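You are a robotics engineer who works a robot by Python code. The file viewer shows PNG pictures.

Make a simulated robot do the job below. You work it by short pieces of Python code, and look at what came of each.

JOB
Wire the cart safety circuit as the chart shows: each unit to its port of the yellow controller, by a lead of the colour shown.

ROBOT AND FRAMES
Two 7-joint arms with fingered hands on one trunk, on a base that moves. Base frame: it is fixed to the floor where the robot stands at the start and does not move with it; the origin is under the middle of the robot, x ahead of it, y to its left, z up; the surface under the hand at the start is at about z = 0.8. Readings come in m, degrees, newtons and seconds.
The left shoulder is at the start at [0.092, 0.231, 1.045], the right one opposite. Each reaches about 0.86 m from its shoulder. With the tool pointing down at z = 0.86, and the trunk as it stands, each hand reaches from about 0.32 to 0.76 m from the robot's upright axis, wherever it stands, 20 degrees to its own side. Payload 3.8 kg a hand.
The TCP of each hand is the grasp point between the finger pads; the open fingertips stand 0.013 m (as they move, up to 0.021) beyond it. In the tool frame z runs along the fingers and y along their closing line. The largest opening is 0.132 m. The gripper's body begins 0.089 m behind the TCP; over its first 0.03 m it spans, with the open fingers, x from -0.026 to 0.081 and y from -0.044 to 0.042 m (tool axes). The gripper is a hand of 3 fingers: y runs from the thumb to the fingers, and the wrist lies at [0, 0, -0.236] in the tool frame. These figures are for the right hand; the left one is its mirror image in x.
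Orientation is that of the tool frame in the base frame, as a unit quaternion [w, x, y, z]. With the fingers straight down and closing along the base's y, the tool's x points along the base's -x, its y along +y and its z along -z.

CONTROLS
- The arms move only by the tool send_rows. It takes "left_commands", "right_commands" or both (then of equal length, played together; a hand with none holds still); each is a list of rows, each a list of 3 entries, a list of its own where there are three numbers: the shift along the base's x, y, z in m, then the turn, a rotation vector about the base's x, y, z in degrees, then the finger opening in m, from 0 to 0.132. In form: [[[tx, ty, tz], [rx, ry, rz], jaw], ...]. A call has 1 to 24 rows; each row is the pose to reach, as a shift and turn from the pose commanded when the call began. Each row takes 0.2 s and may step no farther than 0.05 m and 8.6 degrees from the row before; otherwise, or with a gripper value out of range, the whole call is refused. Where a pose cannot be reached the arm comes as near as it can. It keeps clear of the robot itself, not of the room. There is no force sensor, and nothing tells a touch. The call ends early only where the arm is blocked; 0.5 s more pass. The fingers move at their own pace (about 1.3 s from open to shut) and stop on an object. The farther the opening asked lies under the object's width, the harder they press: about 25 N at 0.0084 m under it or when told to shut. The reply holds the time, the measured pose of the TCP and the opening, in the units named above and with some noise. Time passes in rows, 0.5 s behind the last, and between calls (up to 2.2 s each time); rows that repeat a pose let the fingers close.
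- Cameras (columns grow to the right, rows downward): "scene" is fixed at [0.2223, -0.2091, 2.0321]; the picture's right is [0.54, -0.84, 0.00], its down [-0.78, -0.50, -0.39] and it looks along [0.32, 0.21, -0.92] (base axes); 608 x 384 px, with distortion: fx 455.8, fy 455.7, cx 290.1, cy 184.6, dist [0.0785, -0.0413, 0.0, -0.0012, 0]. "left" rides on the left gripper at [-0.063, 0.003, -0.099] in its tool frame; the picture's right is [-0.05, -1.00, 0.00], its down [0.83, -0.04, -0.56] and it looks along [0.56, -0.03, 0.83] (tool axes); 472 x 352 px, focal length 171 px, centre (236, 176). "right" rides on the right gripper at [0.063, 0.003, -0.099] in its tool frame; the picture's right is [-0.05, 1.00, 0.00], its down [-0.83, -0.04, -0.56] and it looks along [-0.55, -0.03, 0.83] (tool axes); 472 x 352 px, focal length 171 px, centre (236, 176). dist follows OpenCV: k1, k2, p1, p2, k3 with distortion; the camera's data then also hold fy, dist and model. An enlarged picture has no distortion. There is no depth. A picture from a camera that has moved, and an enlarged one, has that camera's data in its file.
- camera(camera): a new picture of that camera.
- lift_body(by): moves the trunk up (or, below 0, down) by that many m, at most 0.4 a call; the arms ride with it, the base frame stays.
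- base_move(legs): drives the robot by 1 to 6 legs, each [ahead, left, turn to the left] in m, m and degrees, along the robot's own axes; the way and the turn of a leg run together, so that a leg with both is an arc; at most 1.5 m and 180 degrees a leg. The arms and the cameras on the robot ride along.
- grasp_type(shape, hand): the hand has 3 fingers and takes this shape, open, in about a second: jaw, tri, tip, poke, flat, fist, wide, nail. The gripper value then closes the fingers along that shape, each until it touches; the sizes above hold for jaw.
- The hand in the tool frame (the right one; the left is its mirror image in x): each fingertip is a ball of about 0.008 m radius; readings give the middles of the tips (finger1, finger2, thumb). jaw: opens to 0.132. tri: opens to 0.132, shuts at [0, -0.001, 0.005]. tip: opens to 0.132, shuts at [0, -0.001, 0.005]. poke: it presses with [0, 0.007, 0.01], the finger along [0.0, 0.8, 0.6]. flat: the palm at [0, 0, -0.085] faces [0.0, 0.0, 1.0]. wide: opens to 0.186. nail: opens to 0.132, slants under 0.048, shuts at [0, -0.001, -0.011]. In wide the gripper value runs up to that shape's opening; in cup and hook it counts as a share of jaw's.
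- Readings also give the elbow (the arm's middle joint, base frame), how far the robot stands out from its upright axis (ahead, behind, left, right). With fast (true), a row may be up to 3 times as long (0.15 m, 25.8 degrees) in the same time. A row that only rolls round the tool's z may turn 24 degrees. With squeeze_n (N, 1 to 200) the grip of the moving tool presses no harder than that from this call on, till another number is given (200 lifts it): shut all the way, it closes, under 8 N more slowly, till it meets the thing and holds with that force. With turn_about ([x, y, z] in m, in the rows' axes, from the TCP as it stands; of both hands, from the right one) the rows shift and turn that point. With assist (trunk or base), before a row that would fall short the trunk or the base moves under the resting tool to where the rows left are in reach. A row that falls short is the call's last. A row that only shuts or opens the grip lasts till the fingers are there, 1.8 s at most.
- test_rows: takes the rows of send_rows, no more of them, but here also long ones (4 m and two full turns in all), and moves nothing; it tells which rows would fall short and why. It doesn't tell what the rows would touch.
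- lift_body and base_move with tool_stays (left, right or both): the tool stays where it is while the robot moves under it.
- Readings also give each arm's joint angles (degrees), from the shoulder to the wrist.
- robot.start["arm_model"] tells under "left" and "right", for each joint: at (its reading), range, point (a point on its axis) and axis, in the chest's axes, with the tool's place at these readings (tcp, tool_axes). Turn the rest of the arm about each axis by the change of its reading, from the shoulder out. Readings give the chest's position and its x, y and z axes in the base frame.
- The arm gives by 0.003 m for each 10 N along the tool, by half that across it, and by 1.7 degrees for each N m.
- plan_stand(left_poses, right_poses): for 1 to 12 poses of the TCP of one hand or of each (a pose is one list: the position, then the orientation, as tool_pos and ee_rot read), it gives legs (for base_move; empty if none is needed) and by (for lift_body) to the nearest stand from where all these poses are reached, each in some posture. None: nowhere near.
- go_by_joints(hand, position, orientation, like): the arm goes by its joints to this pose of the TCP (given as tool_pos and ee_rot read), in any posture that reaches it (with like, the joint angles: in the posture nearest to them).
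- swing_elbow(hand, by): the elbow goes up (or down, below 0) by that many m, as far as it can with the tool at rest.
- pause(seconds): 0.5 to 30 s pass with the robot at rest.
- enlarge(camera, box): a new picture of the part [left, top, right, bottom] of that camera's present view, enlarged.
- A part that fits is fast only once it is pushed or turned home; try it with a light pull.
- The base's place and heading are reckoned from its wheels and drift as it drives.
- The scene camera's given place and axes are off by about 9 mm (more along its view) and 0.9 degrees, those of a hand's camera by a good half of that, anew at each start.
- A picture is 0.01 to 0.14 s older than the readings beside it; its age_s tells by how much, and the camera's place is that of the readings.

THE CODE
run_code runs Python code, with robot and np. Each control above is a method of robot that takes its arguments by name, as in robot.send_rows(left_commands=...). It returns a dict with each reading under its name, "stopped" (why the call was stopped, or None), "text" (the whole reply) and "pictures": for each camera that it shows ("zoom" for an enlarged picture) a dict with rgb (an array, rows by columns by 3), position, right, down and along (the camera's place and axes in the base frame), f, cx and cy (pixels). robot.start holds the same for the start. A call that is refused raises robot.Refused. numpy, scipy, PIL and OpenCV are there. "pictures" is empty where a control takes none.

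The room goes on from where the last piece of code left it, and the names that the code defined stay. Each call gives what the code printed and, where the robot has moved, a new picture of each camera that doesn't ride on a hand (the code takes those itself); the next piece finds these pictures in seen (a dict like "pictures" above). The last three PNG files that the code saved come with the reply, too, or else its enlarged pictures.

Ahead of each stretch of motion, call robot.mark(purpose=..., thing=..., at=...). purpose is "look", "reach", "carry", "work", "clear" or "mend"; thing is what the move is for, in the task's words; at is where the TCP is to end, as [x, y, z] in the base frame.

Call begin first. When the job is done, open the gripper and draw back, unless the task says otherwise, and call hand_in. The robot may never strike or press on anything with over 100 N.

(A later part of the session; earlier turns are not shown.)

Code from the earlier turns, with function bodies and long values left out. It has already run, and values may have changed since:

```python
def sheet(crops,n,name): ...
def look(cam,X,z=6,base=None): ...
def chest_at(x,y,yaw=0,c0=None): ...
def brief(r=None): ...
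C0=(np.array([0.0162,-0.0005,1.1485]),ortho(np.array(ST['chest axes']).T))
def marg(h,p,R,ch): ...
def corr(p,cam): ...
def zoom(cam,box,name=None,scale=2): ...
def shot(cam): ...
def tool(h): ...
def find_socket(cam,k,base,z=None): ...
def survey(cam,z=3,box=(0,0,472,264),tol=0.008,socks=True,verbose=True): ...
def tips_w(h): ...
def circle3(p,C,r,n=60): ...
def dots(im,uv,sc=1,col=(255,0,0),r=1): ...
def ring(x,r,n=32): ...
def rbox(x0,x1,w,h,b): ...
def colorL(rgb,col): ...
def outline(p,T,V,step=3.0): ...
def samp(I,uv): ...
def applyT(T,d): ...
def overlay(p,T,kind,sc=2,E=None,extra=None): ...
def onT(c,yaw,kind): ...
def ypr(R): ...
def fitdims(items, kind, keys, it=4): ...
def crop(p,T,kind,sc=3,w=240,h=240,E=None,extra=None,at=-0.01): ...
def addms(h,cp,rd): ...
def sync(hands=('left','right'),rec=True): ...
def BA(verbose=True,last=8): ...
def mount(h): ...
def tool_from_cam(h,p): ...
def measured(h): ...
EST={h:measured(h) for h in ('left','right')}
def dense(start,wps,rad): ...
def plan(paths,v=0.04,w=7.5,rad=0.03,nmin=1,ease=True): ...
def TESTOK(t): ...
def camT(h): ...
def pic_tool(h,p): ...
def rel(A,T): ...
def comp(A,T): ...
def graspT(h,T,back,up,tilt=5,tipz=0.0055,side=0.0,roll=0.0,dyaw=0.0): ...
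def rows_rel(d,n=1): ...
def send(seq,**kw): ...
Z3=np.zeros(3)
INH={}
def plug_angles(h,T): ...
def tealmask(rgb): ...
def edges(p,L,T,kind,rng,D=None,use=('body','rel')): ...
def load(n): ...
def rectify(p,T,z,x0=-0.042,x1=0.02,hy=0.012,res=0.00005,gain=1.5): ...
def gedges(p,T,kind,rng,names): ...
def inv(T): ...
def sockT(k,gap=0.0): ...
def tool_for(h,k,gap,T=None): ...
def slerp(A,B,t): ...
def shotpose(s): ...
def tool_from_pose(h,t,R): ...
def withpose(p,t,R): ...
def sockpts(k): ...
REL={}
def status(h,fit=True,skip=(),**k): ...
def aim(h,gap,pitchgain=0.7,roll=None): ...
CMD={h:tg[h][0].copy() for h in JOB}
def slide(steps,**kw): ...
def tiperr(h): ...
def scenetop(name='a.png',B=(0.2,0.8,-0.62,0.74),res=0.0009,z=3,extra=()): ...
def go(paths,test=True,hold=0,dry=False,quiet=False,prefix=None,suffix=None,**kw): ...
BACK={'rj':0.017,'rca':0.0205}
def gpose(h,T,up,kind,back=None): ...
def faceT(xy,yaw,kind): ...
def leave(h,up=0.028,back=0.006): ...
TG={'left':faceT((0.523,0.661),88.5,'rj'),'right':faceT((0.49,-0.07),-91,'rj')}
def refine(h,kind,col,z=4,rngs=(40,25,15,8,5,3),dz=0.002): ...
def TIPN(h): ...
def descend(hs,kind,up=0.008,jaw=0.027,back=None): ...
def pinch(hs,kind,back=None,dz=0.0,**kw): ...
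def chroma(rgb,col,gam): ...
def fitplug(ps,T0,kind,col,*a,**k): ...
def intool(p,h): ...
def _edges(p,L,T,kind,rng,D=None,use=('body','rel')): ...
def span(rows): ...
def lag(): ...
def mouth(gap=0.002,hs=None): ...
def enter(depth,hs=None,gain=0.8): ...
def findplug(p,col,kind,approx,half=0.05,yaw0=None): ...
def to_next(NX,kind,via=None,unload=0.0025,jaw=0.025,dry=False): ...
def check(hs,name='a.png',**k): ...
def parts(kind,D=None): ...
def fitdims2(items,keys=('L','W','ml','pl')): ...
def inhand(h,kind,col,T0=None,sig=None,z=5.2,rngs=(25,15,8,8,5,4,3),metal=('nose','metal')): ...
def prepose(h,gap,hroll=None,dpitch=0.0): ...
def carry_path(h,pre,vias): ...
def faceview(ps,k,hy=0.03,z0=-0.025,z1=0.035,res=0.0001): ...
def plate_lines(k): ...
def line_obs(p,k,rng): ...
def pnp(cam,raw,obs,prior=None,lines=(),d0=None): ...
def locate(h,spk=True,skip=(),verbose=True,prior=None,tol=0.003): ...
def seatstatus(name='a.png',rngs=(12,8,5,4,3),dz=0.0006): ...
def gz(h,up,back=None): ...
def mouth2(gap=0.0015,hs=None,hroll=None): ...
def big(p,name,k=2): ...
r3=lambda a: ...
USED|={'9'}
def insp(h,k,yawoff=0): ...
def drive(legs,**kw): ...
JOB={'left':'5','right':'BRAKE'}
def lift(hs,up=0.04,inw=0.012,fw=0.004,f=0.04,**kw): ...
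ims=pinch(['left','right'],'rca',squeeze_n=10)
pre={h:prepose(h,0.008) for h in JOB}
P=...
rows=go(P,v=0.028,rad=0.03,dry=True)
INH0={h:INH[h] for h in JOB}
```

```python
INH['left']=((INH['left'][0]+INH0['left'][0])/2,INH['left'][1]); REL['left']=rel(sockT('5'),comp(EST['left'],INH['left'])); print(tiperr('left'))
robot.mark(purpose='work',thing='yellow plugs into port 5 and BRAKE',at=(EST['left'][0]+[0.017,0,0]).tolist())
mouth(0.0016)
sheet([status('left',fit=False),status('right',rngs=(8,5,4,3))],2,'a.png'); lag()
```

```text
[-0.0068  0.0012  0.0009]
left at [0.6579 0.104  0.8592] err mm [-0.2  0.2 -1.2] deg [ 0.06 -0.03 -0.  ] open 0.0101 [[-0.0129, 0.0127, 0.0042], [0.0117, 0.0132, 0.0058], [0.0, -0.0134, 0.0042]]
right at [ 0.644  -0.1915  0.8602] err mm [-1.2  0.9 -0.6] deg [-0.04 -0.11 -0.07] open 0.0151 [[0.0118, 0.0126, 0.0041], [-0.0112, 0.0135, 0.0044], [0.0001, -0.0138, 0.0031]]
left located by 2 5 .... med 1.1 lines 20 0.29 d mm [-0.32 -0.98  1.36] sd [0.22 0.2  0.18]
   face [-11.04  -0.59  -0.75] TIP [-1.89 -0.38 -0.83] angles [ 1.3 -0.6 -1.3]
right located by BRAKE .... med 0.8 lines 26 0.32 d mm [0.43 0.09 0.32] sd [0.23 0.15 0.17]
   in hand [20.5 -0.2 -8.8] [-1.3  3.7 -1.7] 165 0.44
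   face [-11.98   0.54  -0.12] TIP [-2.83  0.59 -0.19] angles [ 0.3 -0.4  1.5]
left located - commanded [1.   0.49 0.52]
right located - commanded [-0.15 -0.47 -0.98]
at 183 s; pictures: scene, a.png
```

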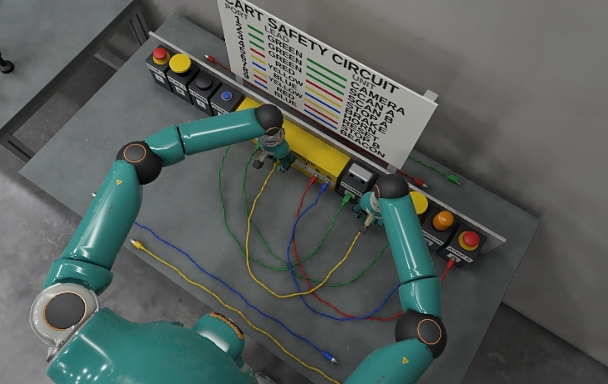

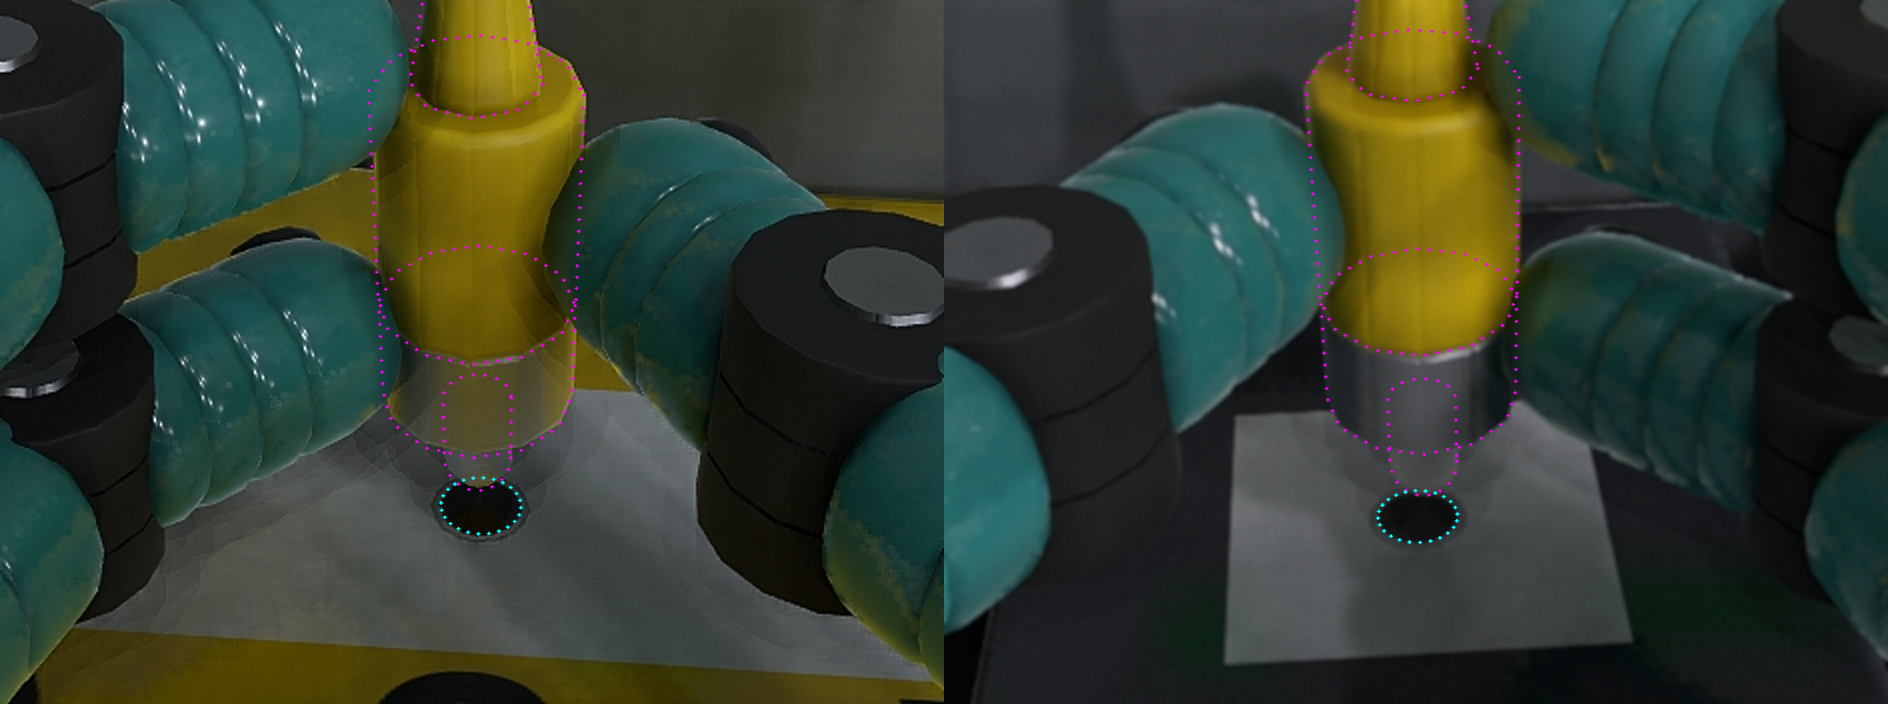

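```python
enter(0.009,gain=0.75)
def seat2(fitl=True):
    ims=[]
    for h in JOB:
        ims.append(status(h,skip=JOB.values(),sig=[0.003,0.003,0.0003,0.02,0.002,0.05],metal=('metal',),rngs=(12,8,5,4,3)))
        print('   DEPTH INDEX',round((REL[h][0][0]+0.85*REL[h][0][2])*1e3,2))
    sheet(ims,len(ims),'a.png'); lag()
seat2()
```

```text
left at [0.6656 0.1027 0.8604] err mm [-3.2 -0.6  0.2] deg [ 0.05  0.18 -0.12] open 0.0107 [[-0.0129, 0.0127, 0.0042], [0.0121, 0.0127, 0.005], [0.0003, -0.013, 0.0031]]
right at [ 0.6528 -0.1916  0.8605] err mm [-3.1  1.2 -0.5] deg [-0.05  0.27 -0.03] open 0.0134 [[0.0118, 0.0133, 0.0047], [-0.0123, 0.013, 0.0046], [-0.0007, -0.0136, 0.0033]]
left located by 2 ...... med 0.7 lines 14 0.30 d mm [-0.12 -0.67 -0.71] sd [0.19 0.25 0.14]
   in hand [19.   1.2 -8.6] [4.1 2.2 2.4] 106 0.4
   face [-4.27 -0.33 -0.22] TIP [ 4.87  0.05 -0.34] angles [ 2.4 -0.8 -0.7]
   DEPTH INDEX -4.46
right located by .... med 0.5 lines 16 0.28 d mm [ 1.33 -0.03  0.41] sd [0.23 0.18 0.19]
   in hand [19. -1. -9.] [-4.6  3.8 -1.1] 147 0.38
   face [-4.28  0.5   0.06] TIP [ 4.86  0.02 -0.06] angles [-3.  -0.8  1.8]
   DEPTH INDEX -4.23
left located - commanded [-2.16 -0.15  0.45]
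right located - commanded [-2.77  0.74 -0.74]
at 184 s; pictures: scene, a.png
```

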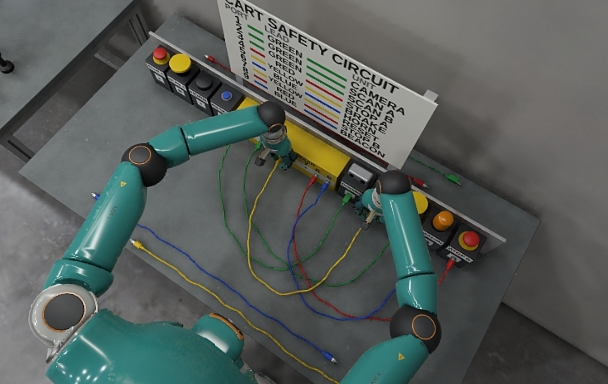

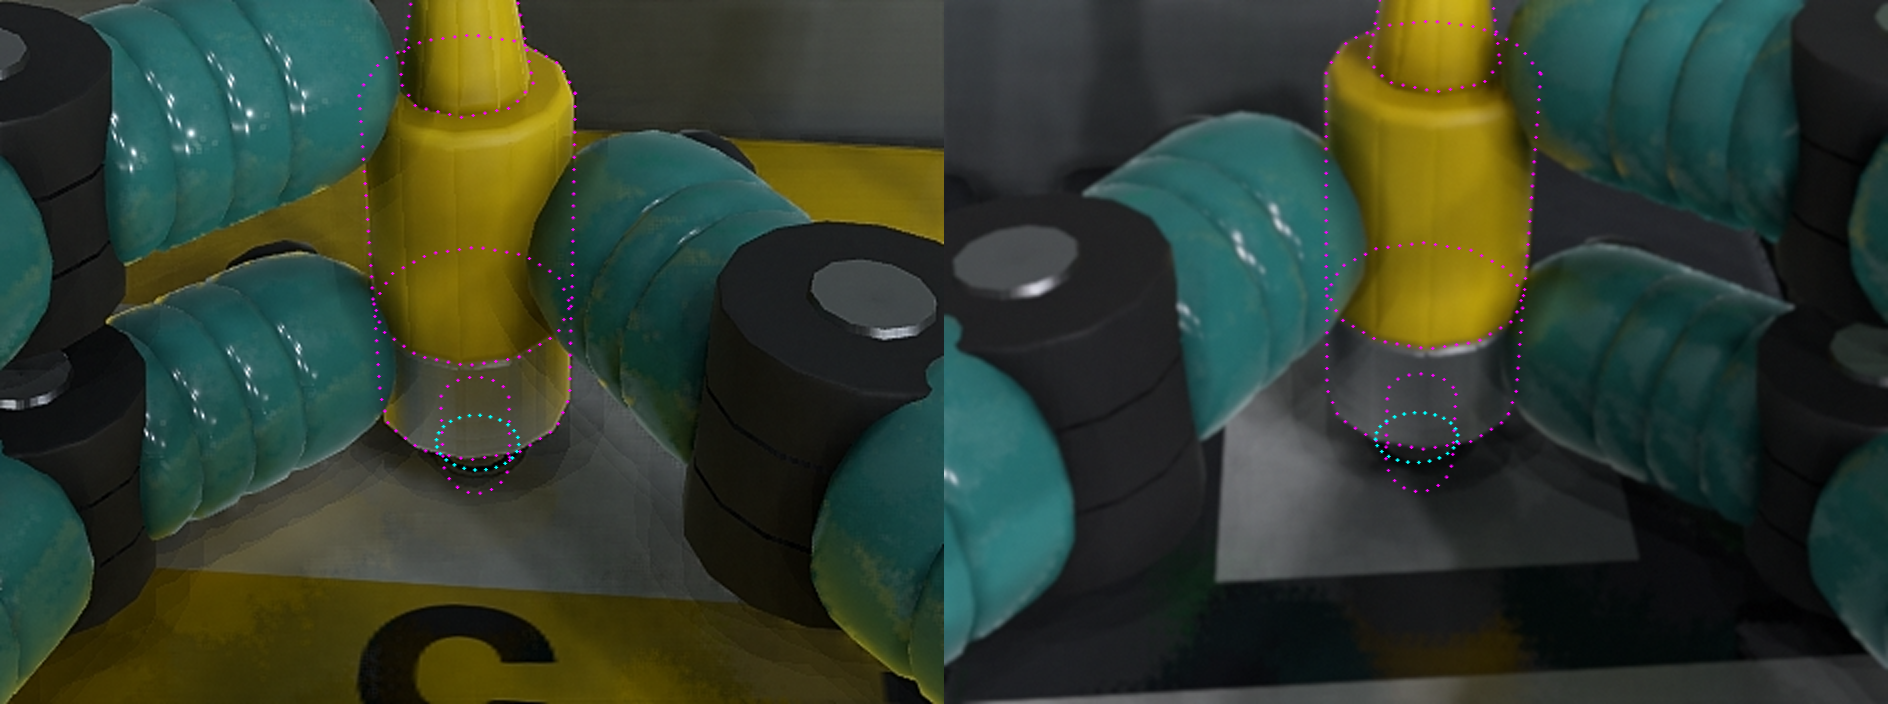

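```python
def press(yaws,dx=0.0076,sq=17,dz=0.0):
    st={}
    for h,a in yaws.items():
        dy=-np.radians(a)*0.019
        st[h]=[(x*dx,f*dy,f*dz,0,r3(f*a)) for x,f in ((0.02,0.33),(0.22,0.67),(0.5,1),(0.78,1),(1,1))]
    return slide(st,squeeze_n=sq)
press({'left':-3,'right':3.5})
seat2()
```

```text
left at [0.6701 0.1037 0.8608] err mm [-3.2  0.3  0.7] deg [0.52 0.02 0.08] open 0.0104 [[-0.0129, 0.0127, 0.0042], [0.0115, 0.0117, 0.0051], [-0.0003, -0.012, 0.0033]]
right at [ 0.6583 -0.1931  0.8602] err mm [-2.5 -0.1 -1.1] deg [-0.25  0.14  0.18] open 0.0125 [[0.0121, 0.0129, 0.0051], [-0.0129, 0.0122, 0.0047], [-0.0007, -0.0136, 0.0033]]
left located by 2 ...... med 1.6 lines 10 0.52 d mm [ 0.43 -0.77 -0.04] sd [0.19 0.28 0.15]
   in hand [18.9  1.  -8.8] [4.4 2.2 2.9] 98 0.39
   face [ 0.48 -0.25 -0.08] TIP [ 9.64 -0.27 -0.23] angles [-0.1 -0.9  0.3]
   DEPTH INDEX 0.41
right located by . med 0.9 lines 13 0.35 d mm [1.41 0.18 0.43] sd [0.35 0.22 0.37]
   in hand [18.5 -1.2 -9.2] [-4.5  3.9 -0.8] 133 0.5
   face [0.72 0.05 0.23] TIP [9.88 0.17 0.08] angles [ 0.8 -0.9  1.9]
   DEPTH INDEX 0.92
left located - commanded [-4.78 -0.09  0.81]
right located - commanded [-4.78  0.58 -0.35]
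at 186 s; pictures: scene, a.png
```

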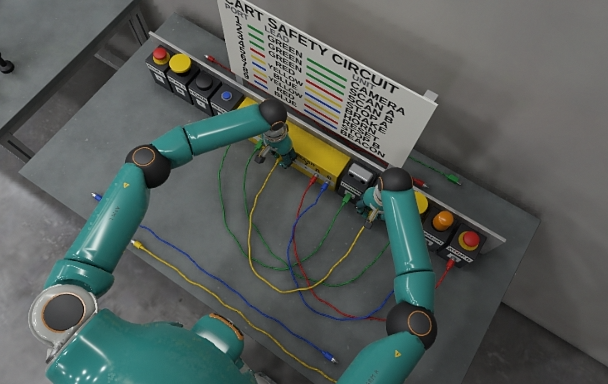

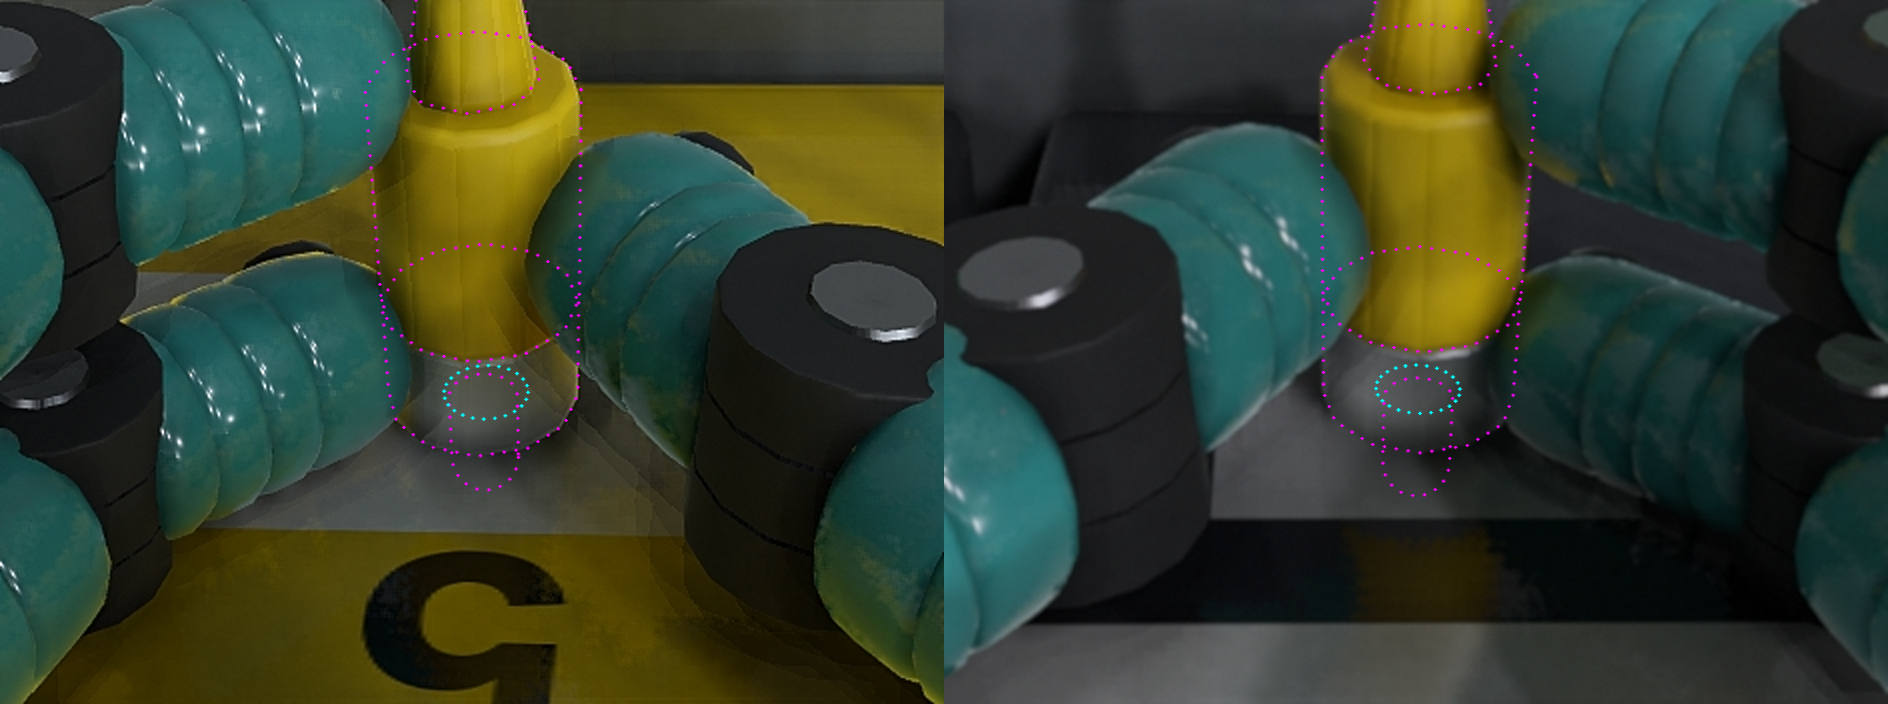

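```python
slide({'left':[(0.0006,0,0),(-0.0035,0,0),(-0.0075,0,0)],'right':[(0.0008,0,0),(-0.003,0,0),(-0.0064,0,0)]})
seat2()
T=scenetop('b.png',B=(0.2,0.74,-0.62,0.62),res=0.0008,z=4)
```

```text
left at [0.6694 0.1048 0.8606] err mm [6.2 0.8 0.1] deg [-0.52 -0.45 -0.14] open 0.0104 [[-0.0129, 0.0127, 0.0042], [0.0115, 0.0117, 0.0051], [-0.0003, -0.012, 0.0033]]
right at [ 0.6576 -0.1927  0.8608] err mm [ 5.2  0.  -0.9] deg [ 0.07 -0.46 -0.28] open 0.0124 [[0.0121, 0.0129, 0.0051], [-0.0129, 0.0122, 0.0047], [-0.0007, -0.0136, 0.0033]]
left located by 2 .... med 1.0 lines 9 0.54 d mm [ 0.96 -0.97 -0.18] sd [0.19 0.28 0.16]
   in hand [19.9  1.1 -9.1] [4.5 2.2 3.7] 100 0.31
   face [ 0.91 -0.15 -0.  ] TIP [10.06 -0.16 -0.08] angles [-0.1 -0.5  0.6]
   DEPTH INDEX 0.91
right located by .. med 0.5 lines 15 0.38 d mm [ 1.46 -0.11  0.52] sd [0.25 0.2  0.23]
   in hand [19.2 -1.  -9.2] [-4.3  3.8 -0.6] 127 0.49
   face [ 1.06  0.02 -0.09] TIP [10.22  0.13 -0.15] angles [ 0.7 -0.4  2.1]
   DEPTH INDEX 0.99
left located - commanded [2.02 0.21 1.02]
right located - commanded [ 1.13  0.36 -0.69]
at 187 s; pictures: scene, a.png, b.png
```

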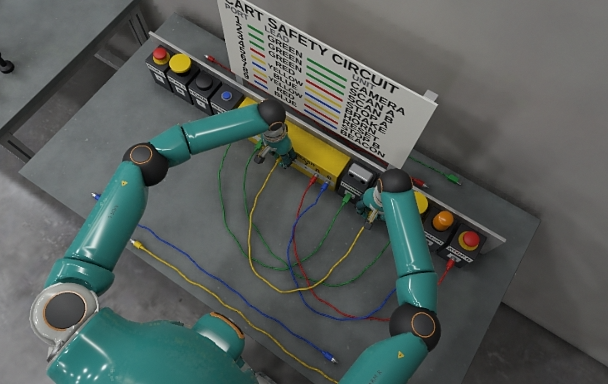

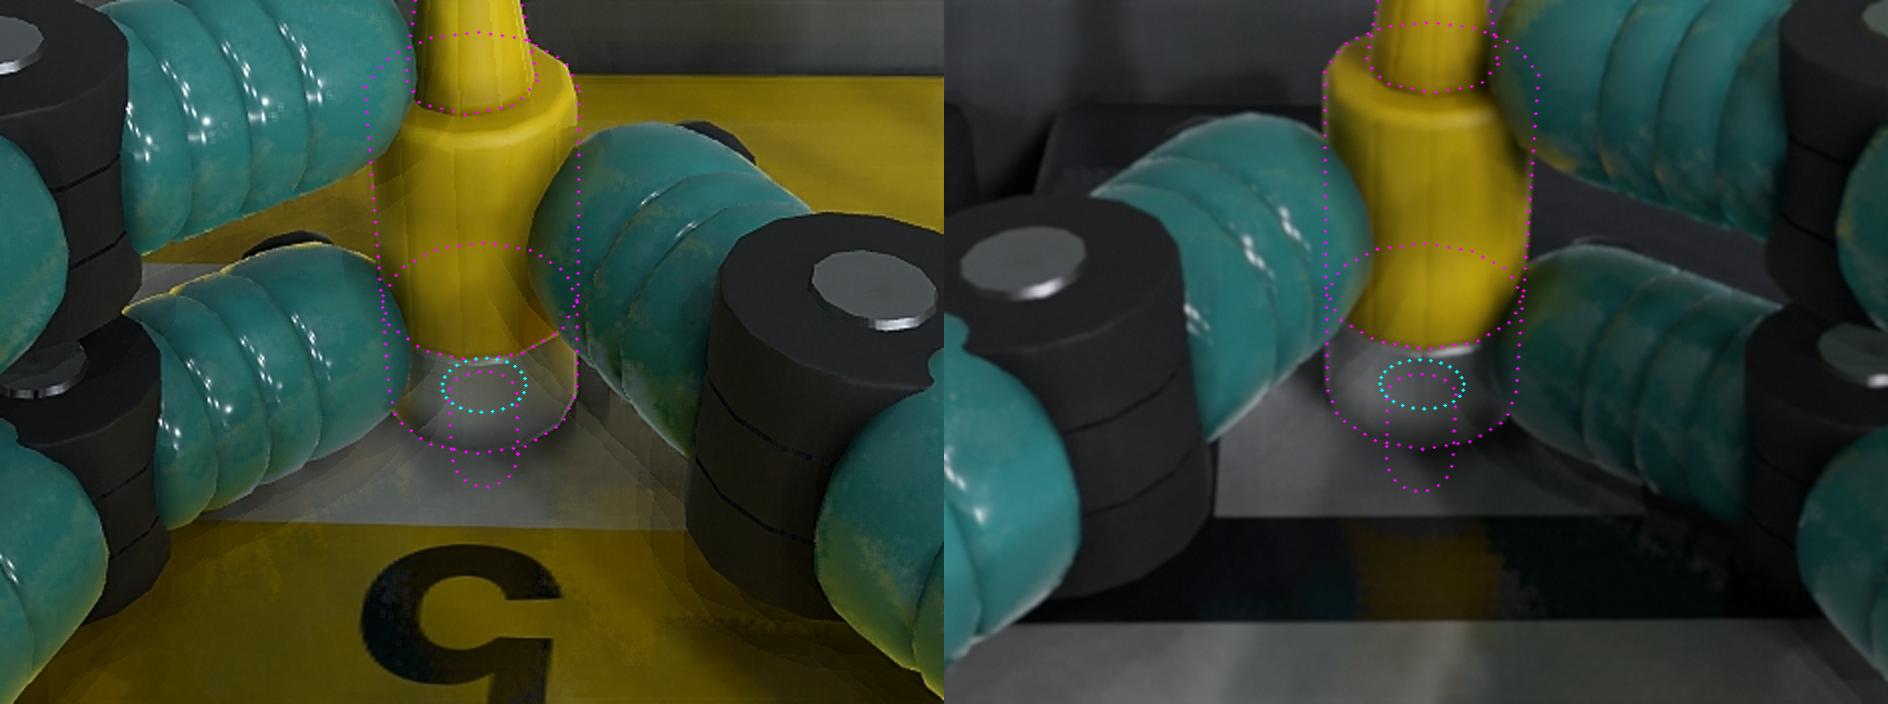

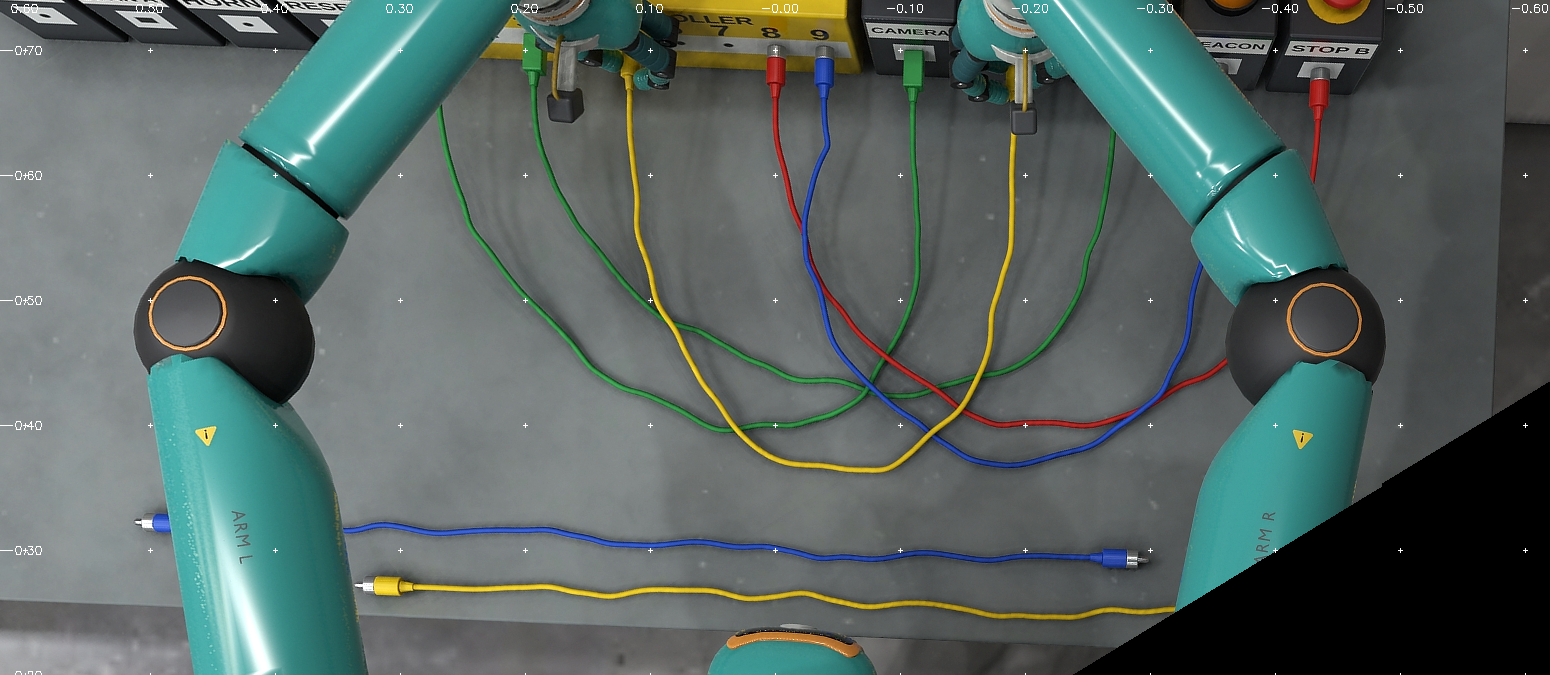

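```python
USED|={'5','BRAKE'}
B2={'left':faceT((0.3225,0.502),88,'rca'),'right':findplug(look('scene',np.r_[0.293,-0.275,0.8]),'B','rca',(0.293,-0.275))}
Y2={'left':findplug(look('scene',np.r_[0.271,0.31,0.8]),'Y','rca',(0.271,0.31)),'right':faceT((0.248,-0.463),-92,'rca')}
for nm,L,kl,kr in (('B2',B2,'HORN','6'),('Y2',Y2,'RESET','7')):
    print(nm)
    for by in (-0.05,0.0,0.05,0.1,0.15,0.2):
        s=''
        for bx in (-0.08,-0.05,-0.02,0.01,0.04,0.08):
            ch=chest_at(bx,by,0,C0)
            s+=' %5.2f:'%bx+','.join('%3d'%round(max(-99,marg(h,*g,ch))) for h,g in [('left',gpose('left',L['left'],0.01,'rca')),('right',gpose('right',L['right'],0.01,'rca')),('left',insp('left',kl,-5)),('right',insp('right',kr,4))])
        print('y %.2f'%by,s)
```

```text
found B [ 0.2928 -0.2898  0.8061] yaw -92.2 60 0.06
found Y [0.272  0.3265 0.8061] yaw 88.1 51 0.19
B2
y -0.05  -0.08: 45, 16,-95,-99 -0.05: 40, 10,-69,-99 -0.02: 35,  4,-42,-84  0.01: 30,-10,-15,-60  0.04: 26,-56,  3,-35  0.08: 21,-99, 18,-13
y 0.00  -0.08: 38, 16,-77,-99 -0.05: 32, 10,-56,-87 -0.02: 27,  4,-28,-61  0.01: 22,-12,-10,-37  0.04: 18,-60, 11,-12  0.08: 12,-99, 23,  9
y 0.05  -0.08: 32, 17,-73,-95 -0.05: 26, 12,-46,-68 -0.02: 21,  6,-18,-42  0.01: 15,  0,  2,-16  0.04: 11,-43, 15,  3  0.08:  5,-99, 26, 18
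y 0.10  -0.08: 27, 21,-69,-79 -0.05: 21, 15,-39,-52 -0.02: 15,  9,-12,-25  0.01: 10,  4,  6, -5  0.04:  5, -7, 18, 12  0.08:-12,-66, 28, 23
y 0.15  -0.08: 24, 25,-65,-67 -0.05: 18, 20,-38,-40 -0.02: 12, 14, -8,-12  0.01:  6,  9,  8,  5  0.04:  1,  5, 19, 17  0.08:-56, -5, 29, 28
y 0.20  -0.08: 22, 31,-66,-59 -0.05: 16, 26,-38,-31 -0.02: 10, 21,-10,-13  0.01:  4, 16,  7, 10  0.04:-14, 12, 19, 20  0.08:-79,  7, 29, 30
Y2
y -0.05  -0.08: 15, 14,-72,-99 -0.05: 10,  9,-47,-91 -0.02:  4,  4,-19,-66  0.01: -7, -5,  1,-41  0.04:-52,-46, 15,-17  0.08:-99,-99, 26,  6
y 0.00  -0.08: 12, 20,-67,-98 -0.05:  7, 15,-39,-71 -0.02:  1, 10,-11,-45  0.01:-38,  6,  7,-20  0.04:-88,  2, 18,  0  0.08:-99,-20, 29, 16
y 0.05  -0.08: 11, 26,-63,-82 -0.05:  5, 22,-35,-55 -0.02: -2, 17, -5,-28  0.01:-50, 14,  9,-10  0.04:-99, 10, 20, 10  0.08:-99,  6, 30, 23
y 0.10  -0.08: 12, 35,-62,-69 -0.05:  6, 30,-34,-41 -0.02:  0, 26, -4,-14  0.01:-42, 22,  9,  4  0.04:-88, 19, 20, 16  0.08:-99, 16, 30, 27
y 0.15  -0.08: 14, 36,-65,-59 -0.05:  8, 32,-36,-31 -0.02:  3, 28, -8,-13  0.01:-17, 25,  8, 10  0.04:-57, 21, 19, 20  0.08:-99, 17, 29, 30
y 0.20  -0.08: 18, 38,-71,-53 -0.05: 12, 34,-43,-25 -0.02:  7, 30,-15, -3  0.01:  3, 27,  4, 13  0.04:-13, 23, 16, 22  0.08:-55, 19, 27, 32
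at 187 s; pictures: 1689_zoom.png, 1690_zoom.png
```

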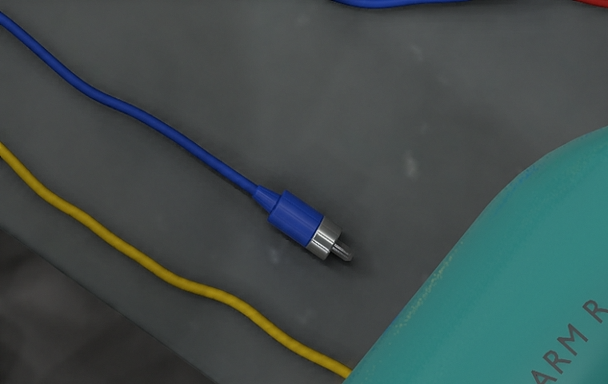

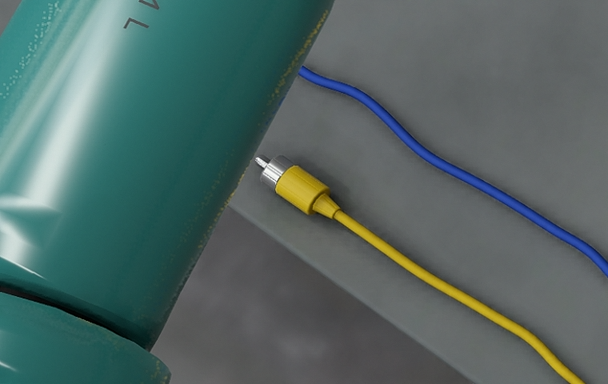

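```python
def release_to(G,unload,jaw=0.024,zv=0.905,side=None,v=0.04):
    P={};pf={}
    for h,g in G.items():
        A=EST[h]; vv=(A[0]+g[0])/2; vv[0]=min(vv[0],A[0][0]-0.07); vv[2]=max(zv,g[0][2]+0.02); sy=(side or {}).get(h,0.0)
        j=jaw[h] if isinstance(jaw,dict) else jaw
        d=(vv-g[0]); d[2]=0; d*=0.03/np.linalg.norm(d)
        P[h]=[(A[0]+[-0.007,sy,0.028],A[1],j+0.001),(vv,slerp(A[1],g[1],0.45),0.027),(g[0]+d+[0,0,0.012],slerp(A[1],g[1],0.92),0.027),(g[0],g[1],0.027)]
        pf[h]=[(np.array([unload[h],0,0]),0.0),(np.array([unload[h],sy,0]),j)]
    return go(P,prefix=pf,v=v,rad=0.02)
DB=np.array([0.029,-0.21,0]); NX=B2
G={h:(gpose(h,NX[h],0.055,'rca')[0]+DB,gpose(h,NX[h],0.055,'rca')[1]) for h in NX}
robot.mark(purpose='reach',thing='blue lead (HORN to port 6)',at=gpose('left',NX['left'],0.01,'rca')[0].tolist())
release_to(G,{'left':0.001,'right':0.0012})
drive([[-0.029,0.21,0]])
for c in ('left','right'): survey(c,verbose=True,socks=False,tol=0.014)
BA(last=2)
TG.update(NX); COL='B'; KIND='rca'; JOB={'left':'HORN','right':'6'}
ims=[refine(h,'rca','B',z=3.5,rngs=(60,40,25,15,8,5,3)) for h in ('left','right')]; sheet(ims,2,'a.png')
```

```text
left 18 rows; at [0.3513 0.2719 0.8607] err mm [ 0.6 -0.8  1.6] deg [-0.14  0.13 -0.19] open 0.0261
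right 18 rows; at [ 0.322  -0.4816  0.8581] err mm [-0.4 -1.  -1. ] deg [ 0.28 -0.18 -0.04] open 0.0266
left [0.321  0.4815 0.8594] open 0.0261 q [ 72  97 -73 139  79 -72  61] elbow [0.16 0.7  1.2 ]
right [ 0.2952 -0.2706  0.857 ] open 0.0266 q [ 55 116 -68 134  86 -55  41] elbow [ 0.08 -0.38  1.27]
base [0.0119, 0.1579, -0.1] chest [0.0192, 0.1599, 1.1527] [0.963, 0.0041, -0.2694] trunk [-0.448, 0.034] t 194.1 stopped None
left specks 14 matched 10 offset [ 0.002  -0.0009]
right specks 20 matched 8 offset [ 0.0007 -0.0005]
scene mm [-6.38 -3.18 10.87] deg [ 1.19 -0.54 -1.21] sd [1.1  1.36 1.88] [0.05 0.05 0.06]
left mm [ 0.56 -4.19 -3.46] deg [ 0.34 -0.25  0.13] sd [0.45 1.13 1.41] [0.03 0.05 0.05]
right mm [ 0.72  1.64 -2.64] deg [-0.44  0.07  0.24] sd [0.5  1.11 1.45] [0.04 0.05 0.06]
{'zt': 0.7985, 'x0': 0.6841, 'th': -0.0428, 'zs': 0.8507} sd [0.0018 0.0006 0.0012 0.0018] {1: array([ 0.    ,  0.0006, -0.0012]), 2: array([-0.0004,  0.0007, -0.0012]), 3: array([ 0.0005,  0.0009, -0.0022])}
12 left 10 med 0.63 max 1.4 [-0.35 -0.3   0.17] [0.01 0.01 0.03]
13 right 8 med 0.91 max 9.5 [-0.35  0.33 -0.63] [-0.02 -0.06 -0.03]
left plug [0.3217 0.5025 0.8059] yaw 87.8 126 0.16 tips in plug frame mm [[-32.3, -22.2, 48.3], [-8.3, -22.2, 48.9], [-20.3, 20.9, 49.1]]
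right plug [ 0.293  -0.2906  0.8044] yaw -92.0 131 0.24 tips in plug frame mm [[-30.5, 22.8, 47.9], [-6.5, 22.8, 48.4], [-18.5, -20.8, 48.3]]
at 194 s; pictures: scene, a.png
```

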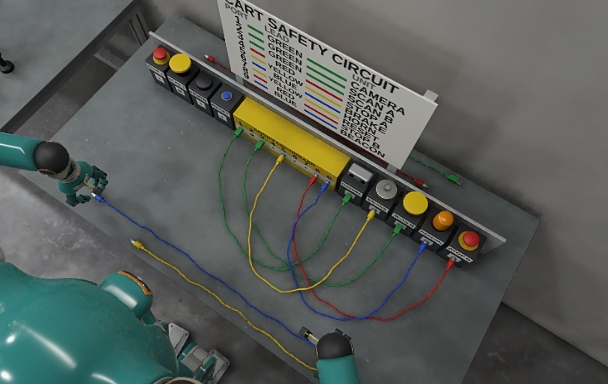

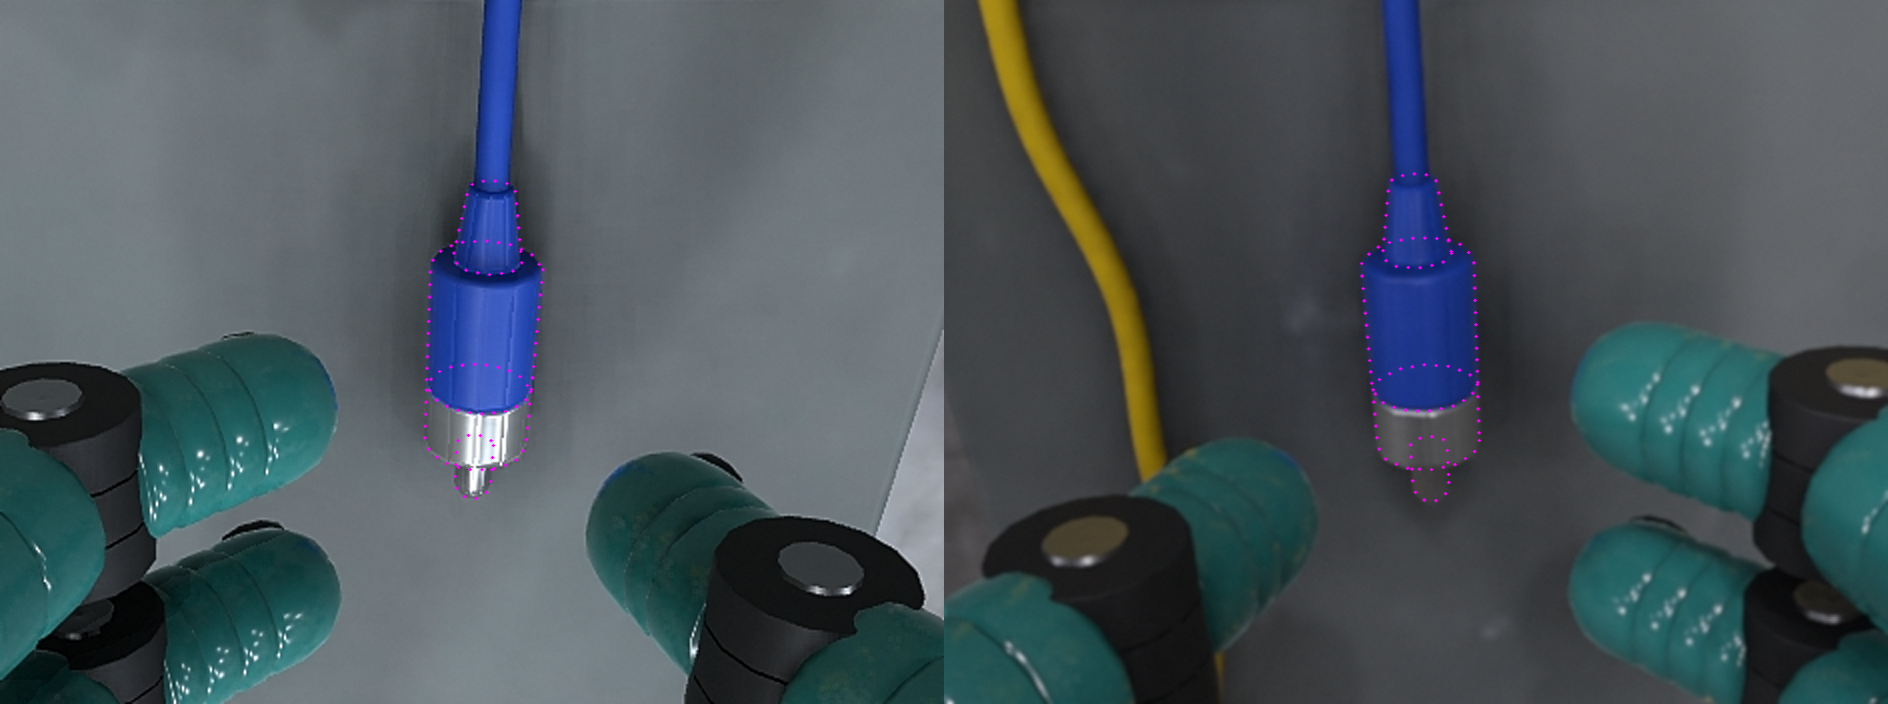

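```python
def descend2(hs,kind,z=0.8114,jaw=0.027,back=None):
    P={}
    for h in hs:
        g=gpose(h,TG[h],0.008,kind,back); g[0][2]=z[h] if isinstance(z,dict) else z; mid=g[0].copy(); mid[2]+=0.017
        P[h]=[(mid,g[1],jaw),(g[0],g[1],jaw)] if EST[h][0][2]>mid[2]+0.004 else [(g[0],g[1],jaw)]
    return go(P,v=0.014,nmin=4,rad=0.008,test=False)
BACK['rca']=0.0192
descend2(['left','right'],'rca')
ims=[refine(h,'rca','B') for h in ('left','right')]; sheet(ims,2,'a.png'); print(CMD)
```

```text
left 6 rows; at [0.3213 0.4854 0.8153] err mm [0.5 2.4 3.9] deg [ 0.11 -0.1  -0.14] open 0.0269
right 6 rows; at [ 0.2933 -0.2692  0.8151] err mm [-0.3  1.9  3.7] deg [ 0.23 -0.03  0.24] open 0.027
left plug [0.3229 0.5033 0.8061] yaw 87.9 170 0.32 tips in plug frame mm [[-30.0, -21.3, 3.3], [-6.0, -21.3, 4.0], [-17.9, 22.6, 3.9]]
right plug [ 0.2931 -0.289   0.8063] yaw -91.8 181 0.27 tips in plug frame mm [[-31.6, 20.7, 3.6], [-7.6, 20.6, 4.2], [-19.6, -23.4, 4.1]]
{'left': array([0.3208, 0.483 , 0.8114]), 'right': array([ 0.2936, -0.2711,  0.8114])}
at 196 s; pictures: scene, a.png
```

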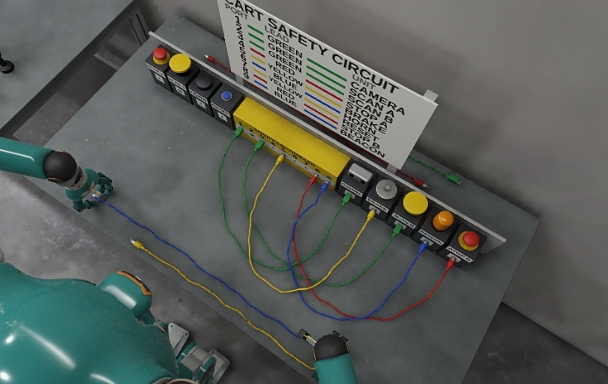

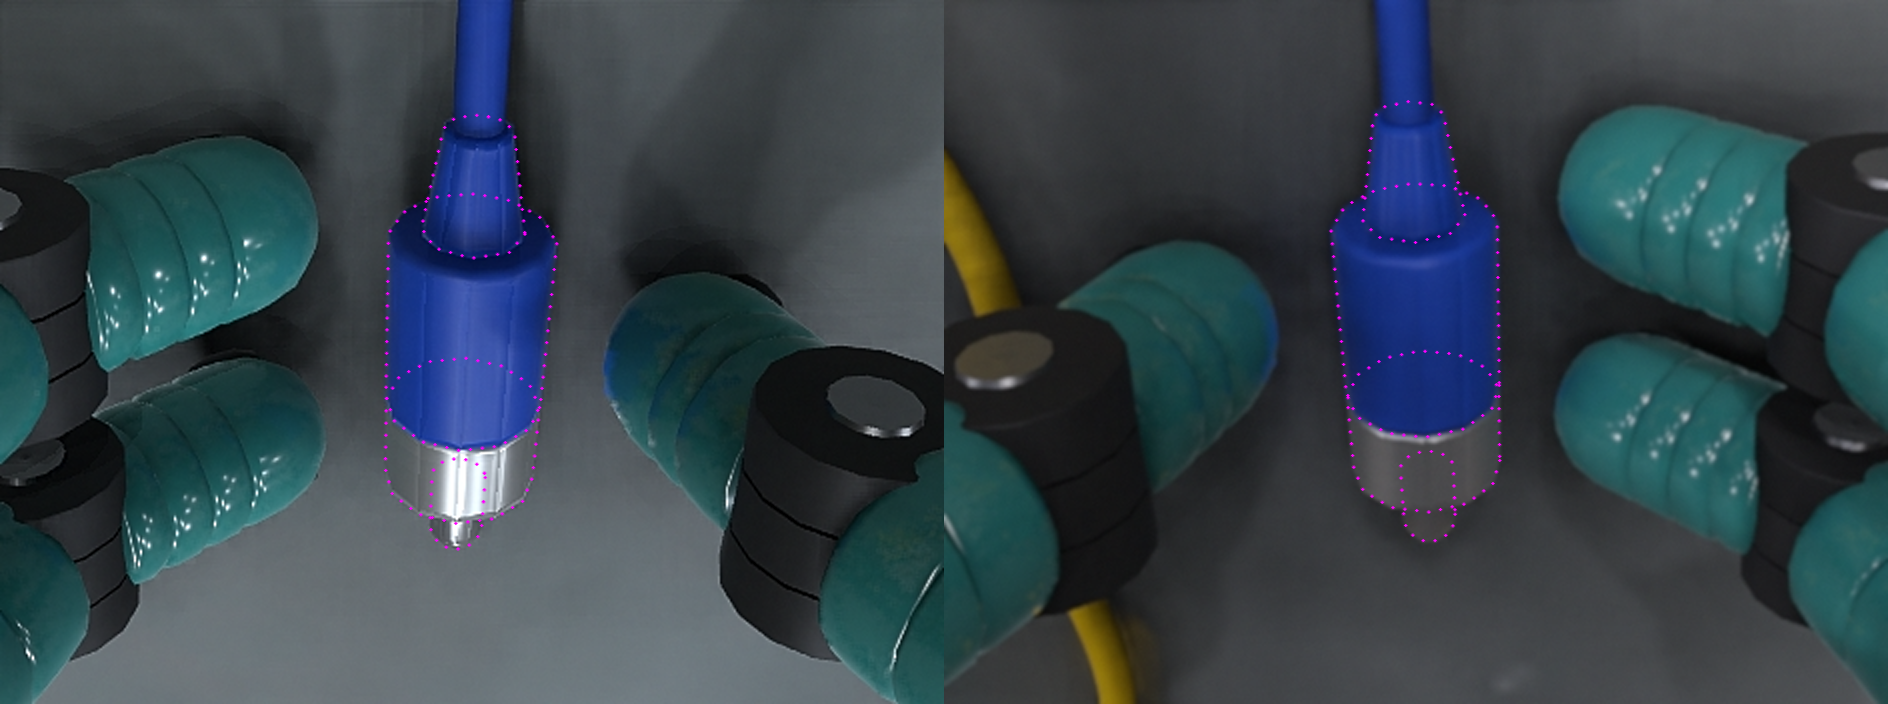

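```python
ims=pinch(['left','right'],'rca',squeeze_n=10)
robot.mark(purpose='carry',thing='blue lead to HORN and port 6',at=prepose('left',0.008)[0].tolist())
lift(['left','right'],up=0.045,inw=0.01,fw=0.008)
check(['left','right'])
pre={h:prepose(h,0.008) for h in JOB}
for h in JOB: print(h,pre[h][0],ypr(pre[h][1]))
P={'left':carry_path('left',pre['left'],[(0.37,0.465,0.925,0.03),(0.46,0.46,0.95,0.15),(0.53,0.44,0.94,0.5),(0.58,0.415,0.905,0.82)]),
   'right':carry_path('right',pre['right'],[(0.35,-0.245,0.94,0.03),(0.44,-0.20,0.955,0.15),(0.52,-0.06,0.94,0.5),(0.57,0.04,0.905,0.82)])}
rows=go(P,v=0.028,rad=0.03,dry=True); span(rows)
```

```text
left correction [ 0.1 -1.3  0. ]
right correction [ 0.8 -0.4  0. ]
left at [0.3221 0.4832 0.8123] err mm [ 0.1 -0.6 -2.6] deg [ 0.17 -0.22 -0.02] open 0.0216 [[-0.0123, 0.014, 0.0032], [0.0123, 0.0127, 0.003], [-0.0004, -0.0145, 0.0008]]
right at [ 0.2959 -0.2694  0.8136] err mm [ 2.3  0.1 -1.9] deg [ 0.05 -0.22 -0.04] open 0.0185 [[0.0118, 0.0138, 0.0047], [-0.0121, 0.014, 0.0042], [-0.0001, -0.0135, 0.002]]
left in hand [18.8  0.7 -5.4] [2.9 0.7 1.2] 158 0.23 tips [[-31.5, -13.1, 1.8], [-7.0, -12.9, 3.8], [-18.4, 14.9, 4.5]]
right in hand [20.   0.  -6.6] [-2.5  2.9 -4. ] 158 0.34 tips [[-31.8, 12.2, 3.4], [-8.0, 13.3, 4.8], [-18.9, -14.7, 4.6]]
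left 7 rows; at [0.3298 0.4733 0.8549] err mm [ 0.9  1.5 -1.5] deg [-0.22  0.19  0.36] open 0.0146
right 7 rows; at [ 0.3035 -0.2604  0.8556] err mm [ 1.1  1.  -0.8] deg [-0.36  0.05 -0.26] open 0.0146
left in hand [21.1  1.2 -9.2] [ 3.7  2.1 -0.4] 150 0.41 open 0.0146 tips [[-33.8, -12.5, 5.4], [-9.7, -13.7, 5.9], [-19.6, 14.5, 7.0]]
right in hand [20.8 -1.  -8. ] [-3.3  5.1 -5.2] 157 0.29 open 0.0146 tips [[-32.9, 11.5, 6.1], [-8.9, 12.7, 6.3], [-19.9, -15.6, 5.8]]
left [0.6634 0.3998 0.8607] [ -6.016    2.8712 176.8517]
right [0.6495 0.0662 0.86  ] [-179.1897   -1.3869  176.7831]
23 rows; test: every row is in reach
left fingertips at the last pose, as now bent (base frame): [[0.649, 0.388, 0.856], [0.673, 0.387, 0.857], [0.664, 0.415, 0.856]]
right fingertips at the last pose, as now bent (base frame): [[0.637, 0.082, 0.856], [0.661, 0.082, 0.857], [0.65, 0.055, 0.857]]
span [0.73 0.73 0.72 0.71 0.7  0.69 0.67 0.66 0.63 0.61 0.58 0.55 0.52 0.49 0.47 0.44 0.41 0.38 0.36 0.34 0.33 0.33 0.33]
at 198 s; pictures: scene, a.png
```

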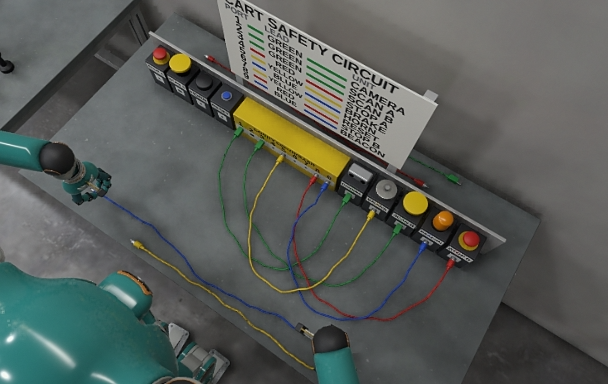

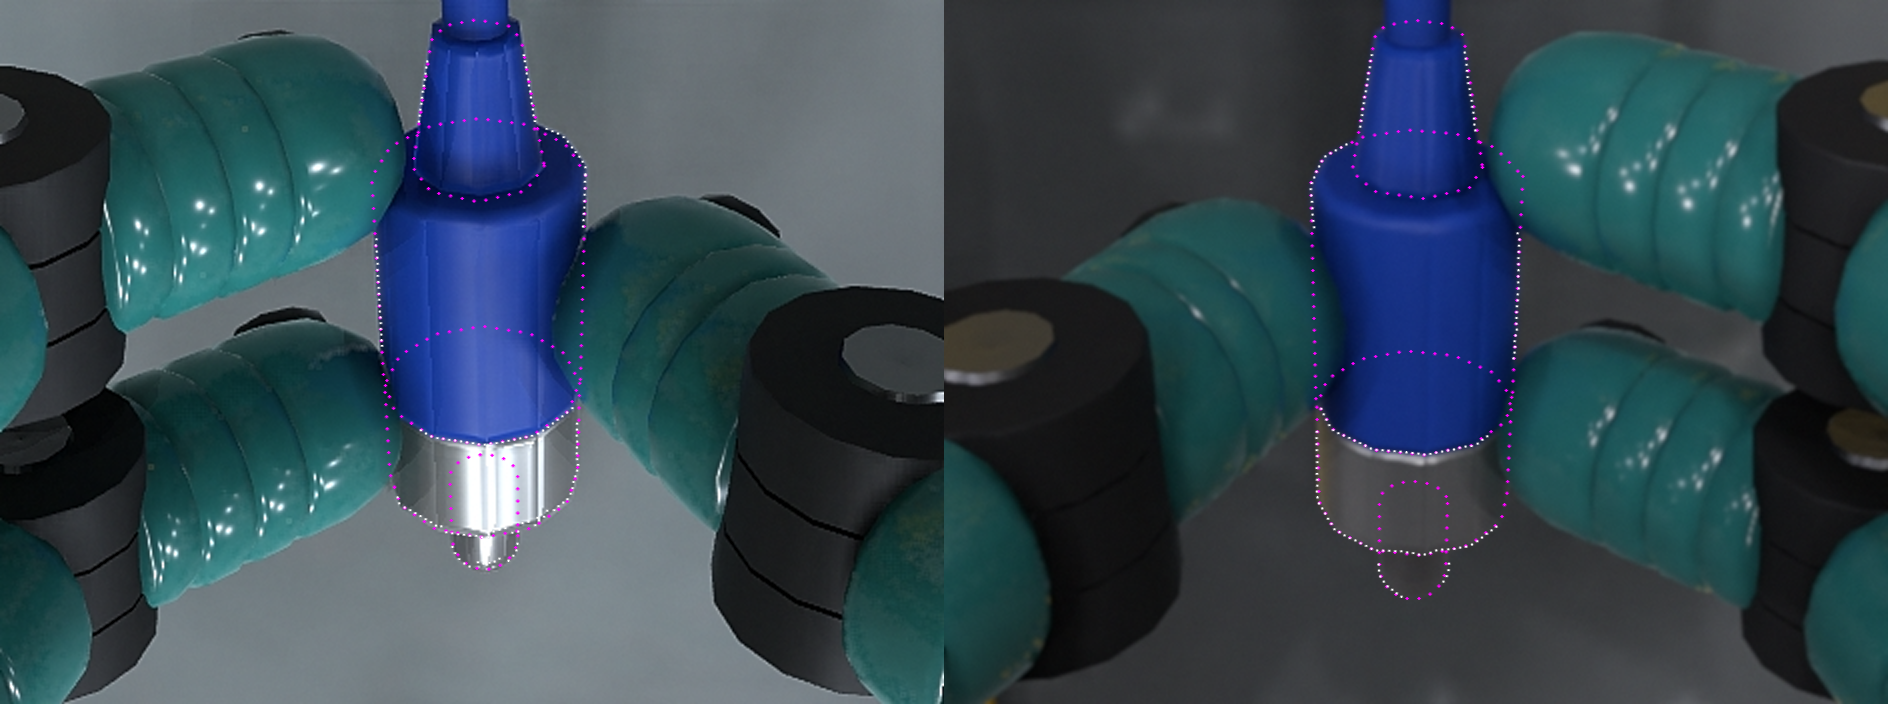

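```python
P2={h:P[h]+[(pre[h][0]+[0.033,0,0],pre[h][1],0)] for h in P}
rows=go(P2,v=0.034,rad=0.03,dry=True)
if TESTOK(robot.test_rows(**rows)):
    go(P,v=0.029,rad=0.03,test=False)
    sheet([status(h,rngs=(15,8,5,4,3)) for h in JOB],2,'a.png'); lag(); brief()
```

```text
21 rows; test: left hand would fall short: row 21 (row 21: the arm is stretched; short by 0.004 m and 0.0 degrees; the last pose is in reach with the trunk moved by -0.05 m; with assist the robot looks for a place from which the rows are in reach)
right hand would fall short: row 21 (row 21: the arm is stretched; short by 0.007 m and 0.0 degrees; the last pose is in reach with the trunk moved by -0.05 m; with assist the robot looks for a place from which the rows are in reach)
left fingertips at the last pose, as now bent (base frame): [[0.682, 0.388, 0.856], [0.706, 0.387, 0.857], [0.697, 0.415, 0.856]]
right fingertips at the last pose, as now bent (base frame): [[0.67, 0.082, 0.856], [0.694, 0.082, 0.857], [0.683, 0.055, 0.857]]
at 198 s; pictures: scene
```

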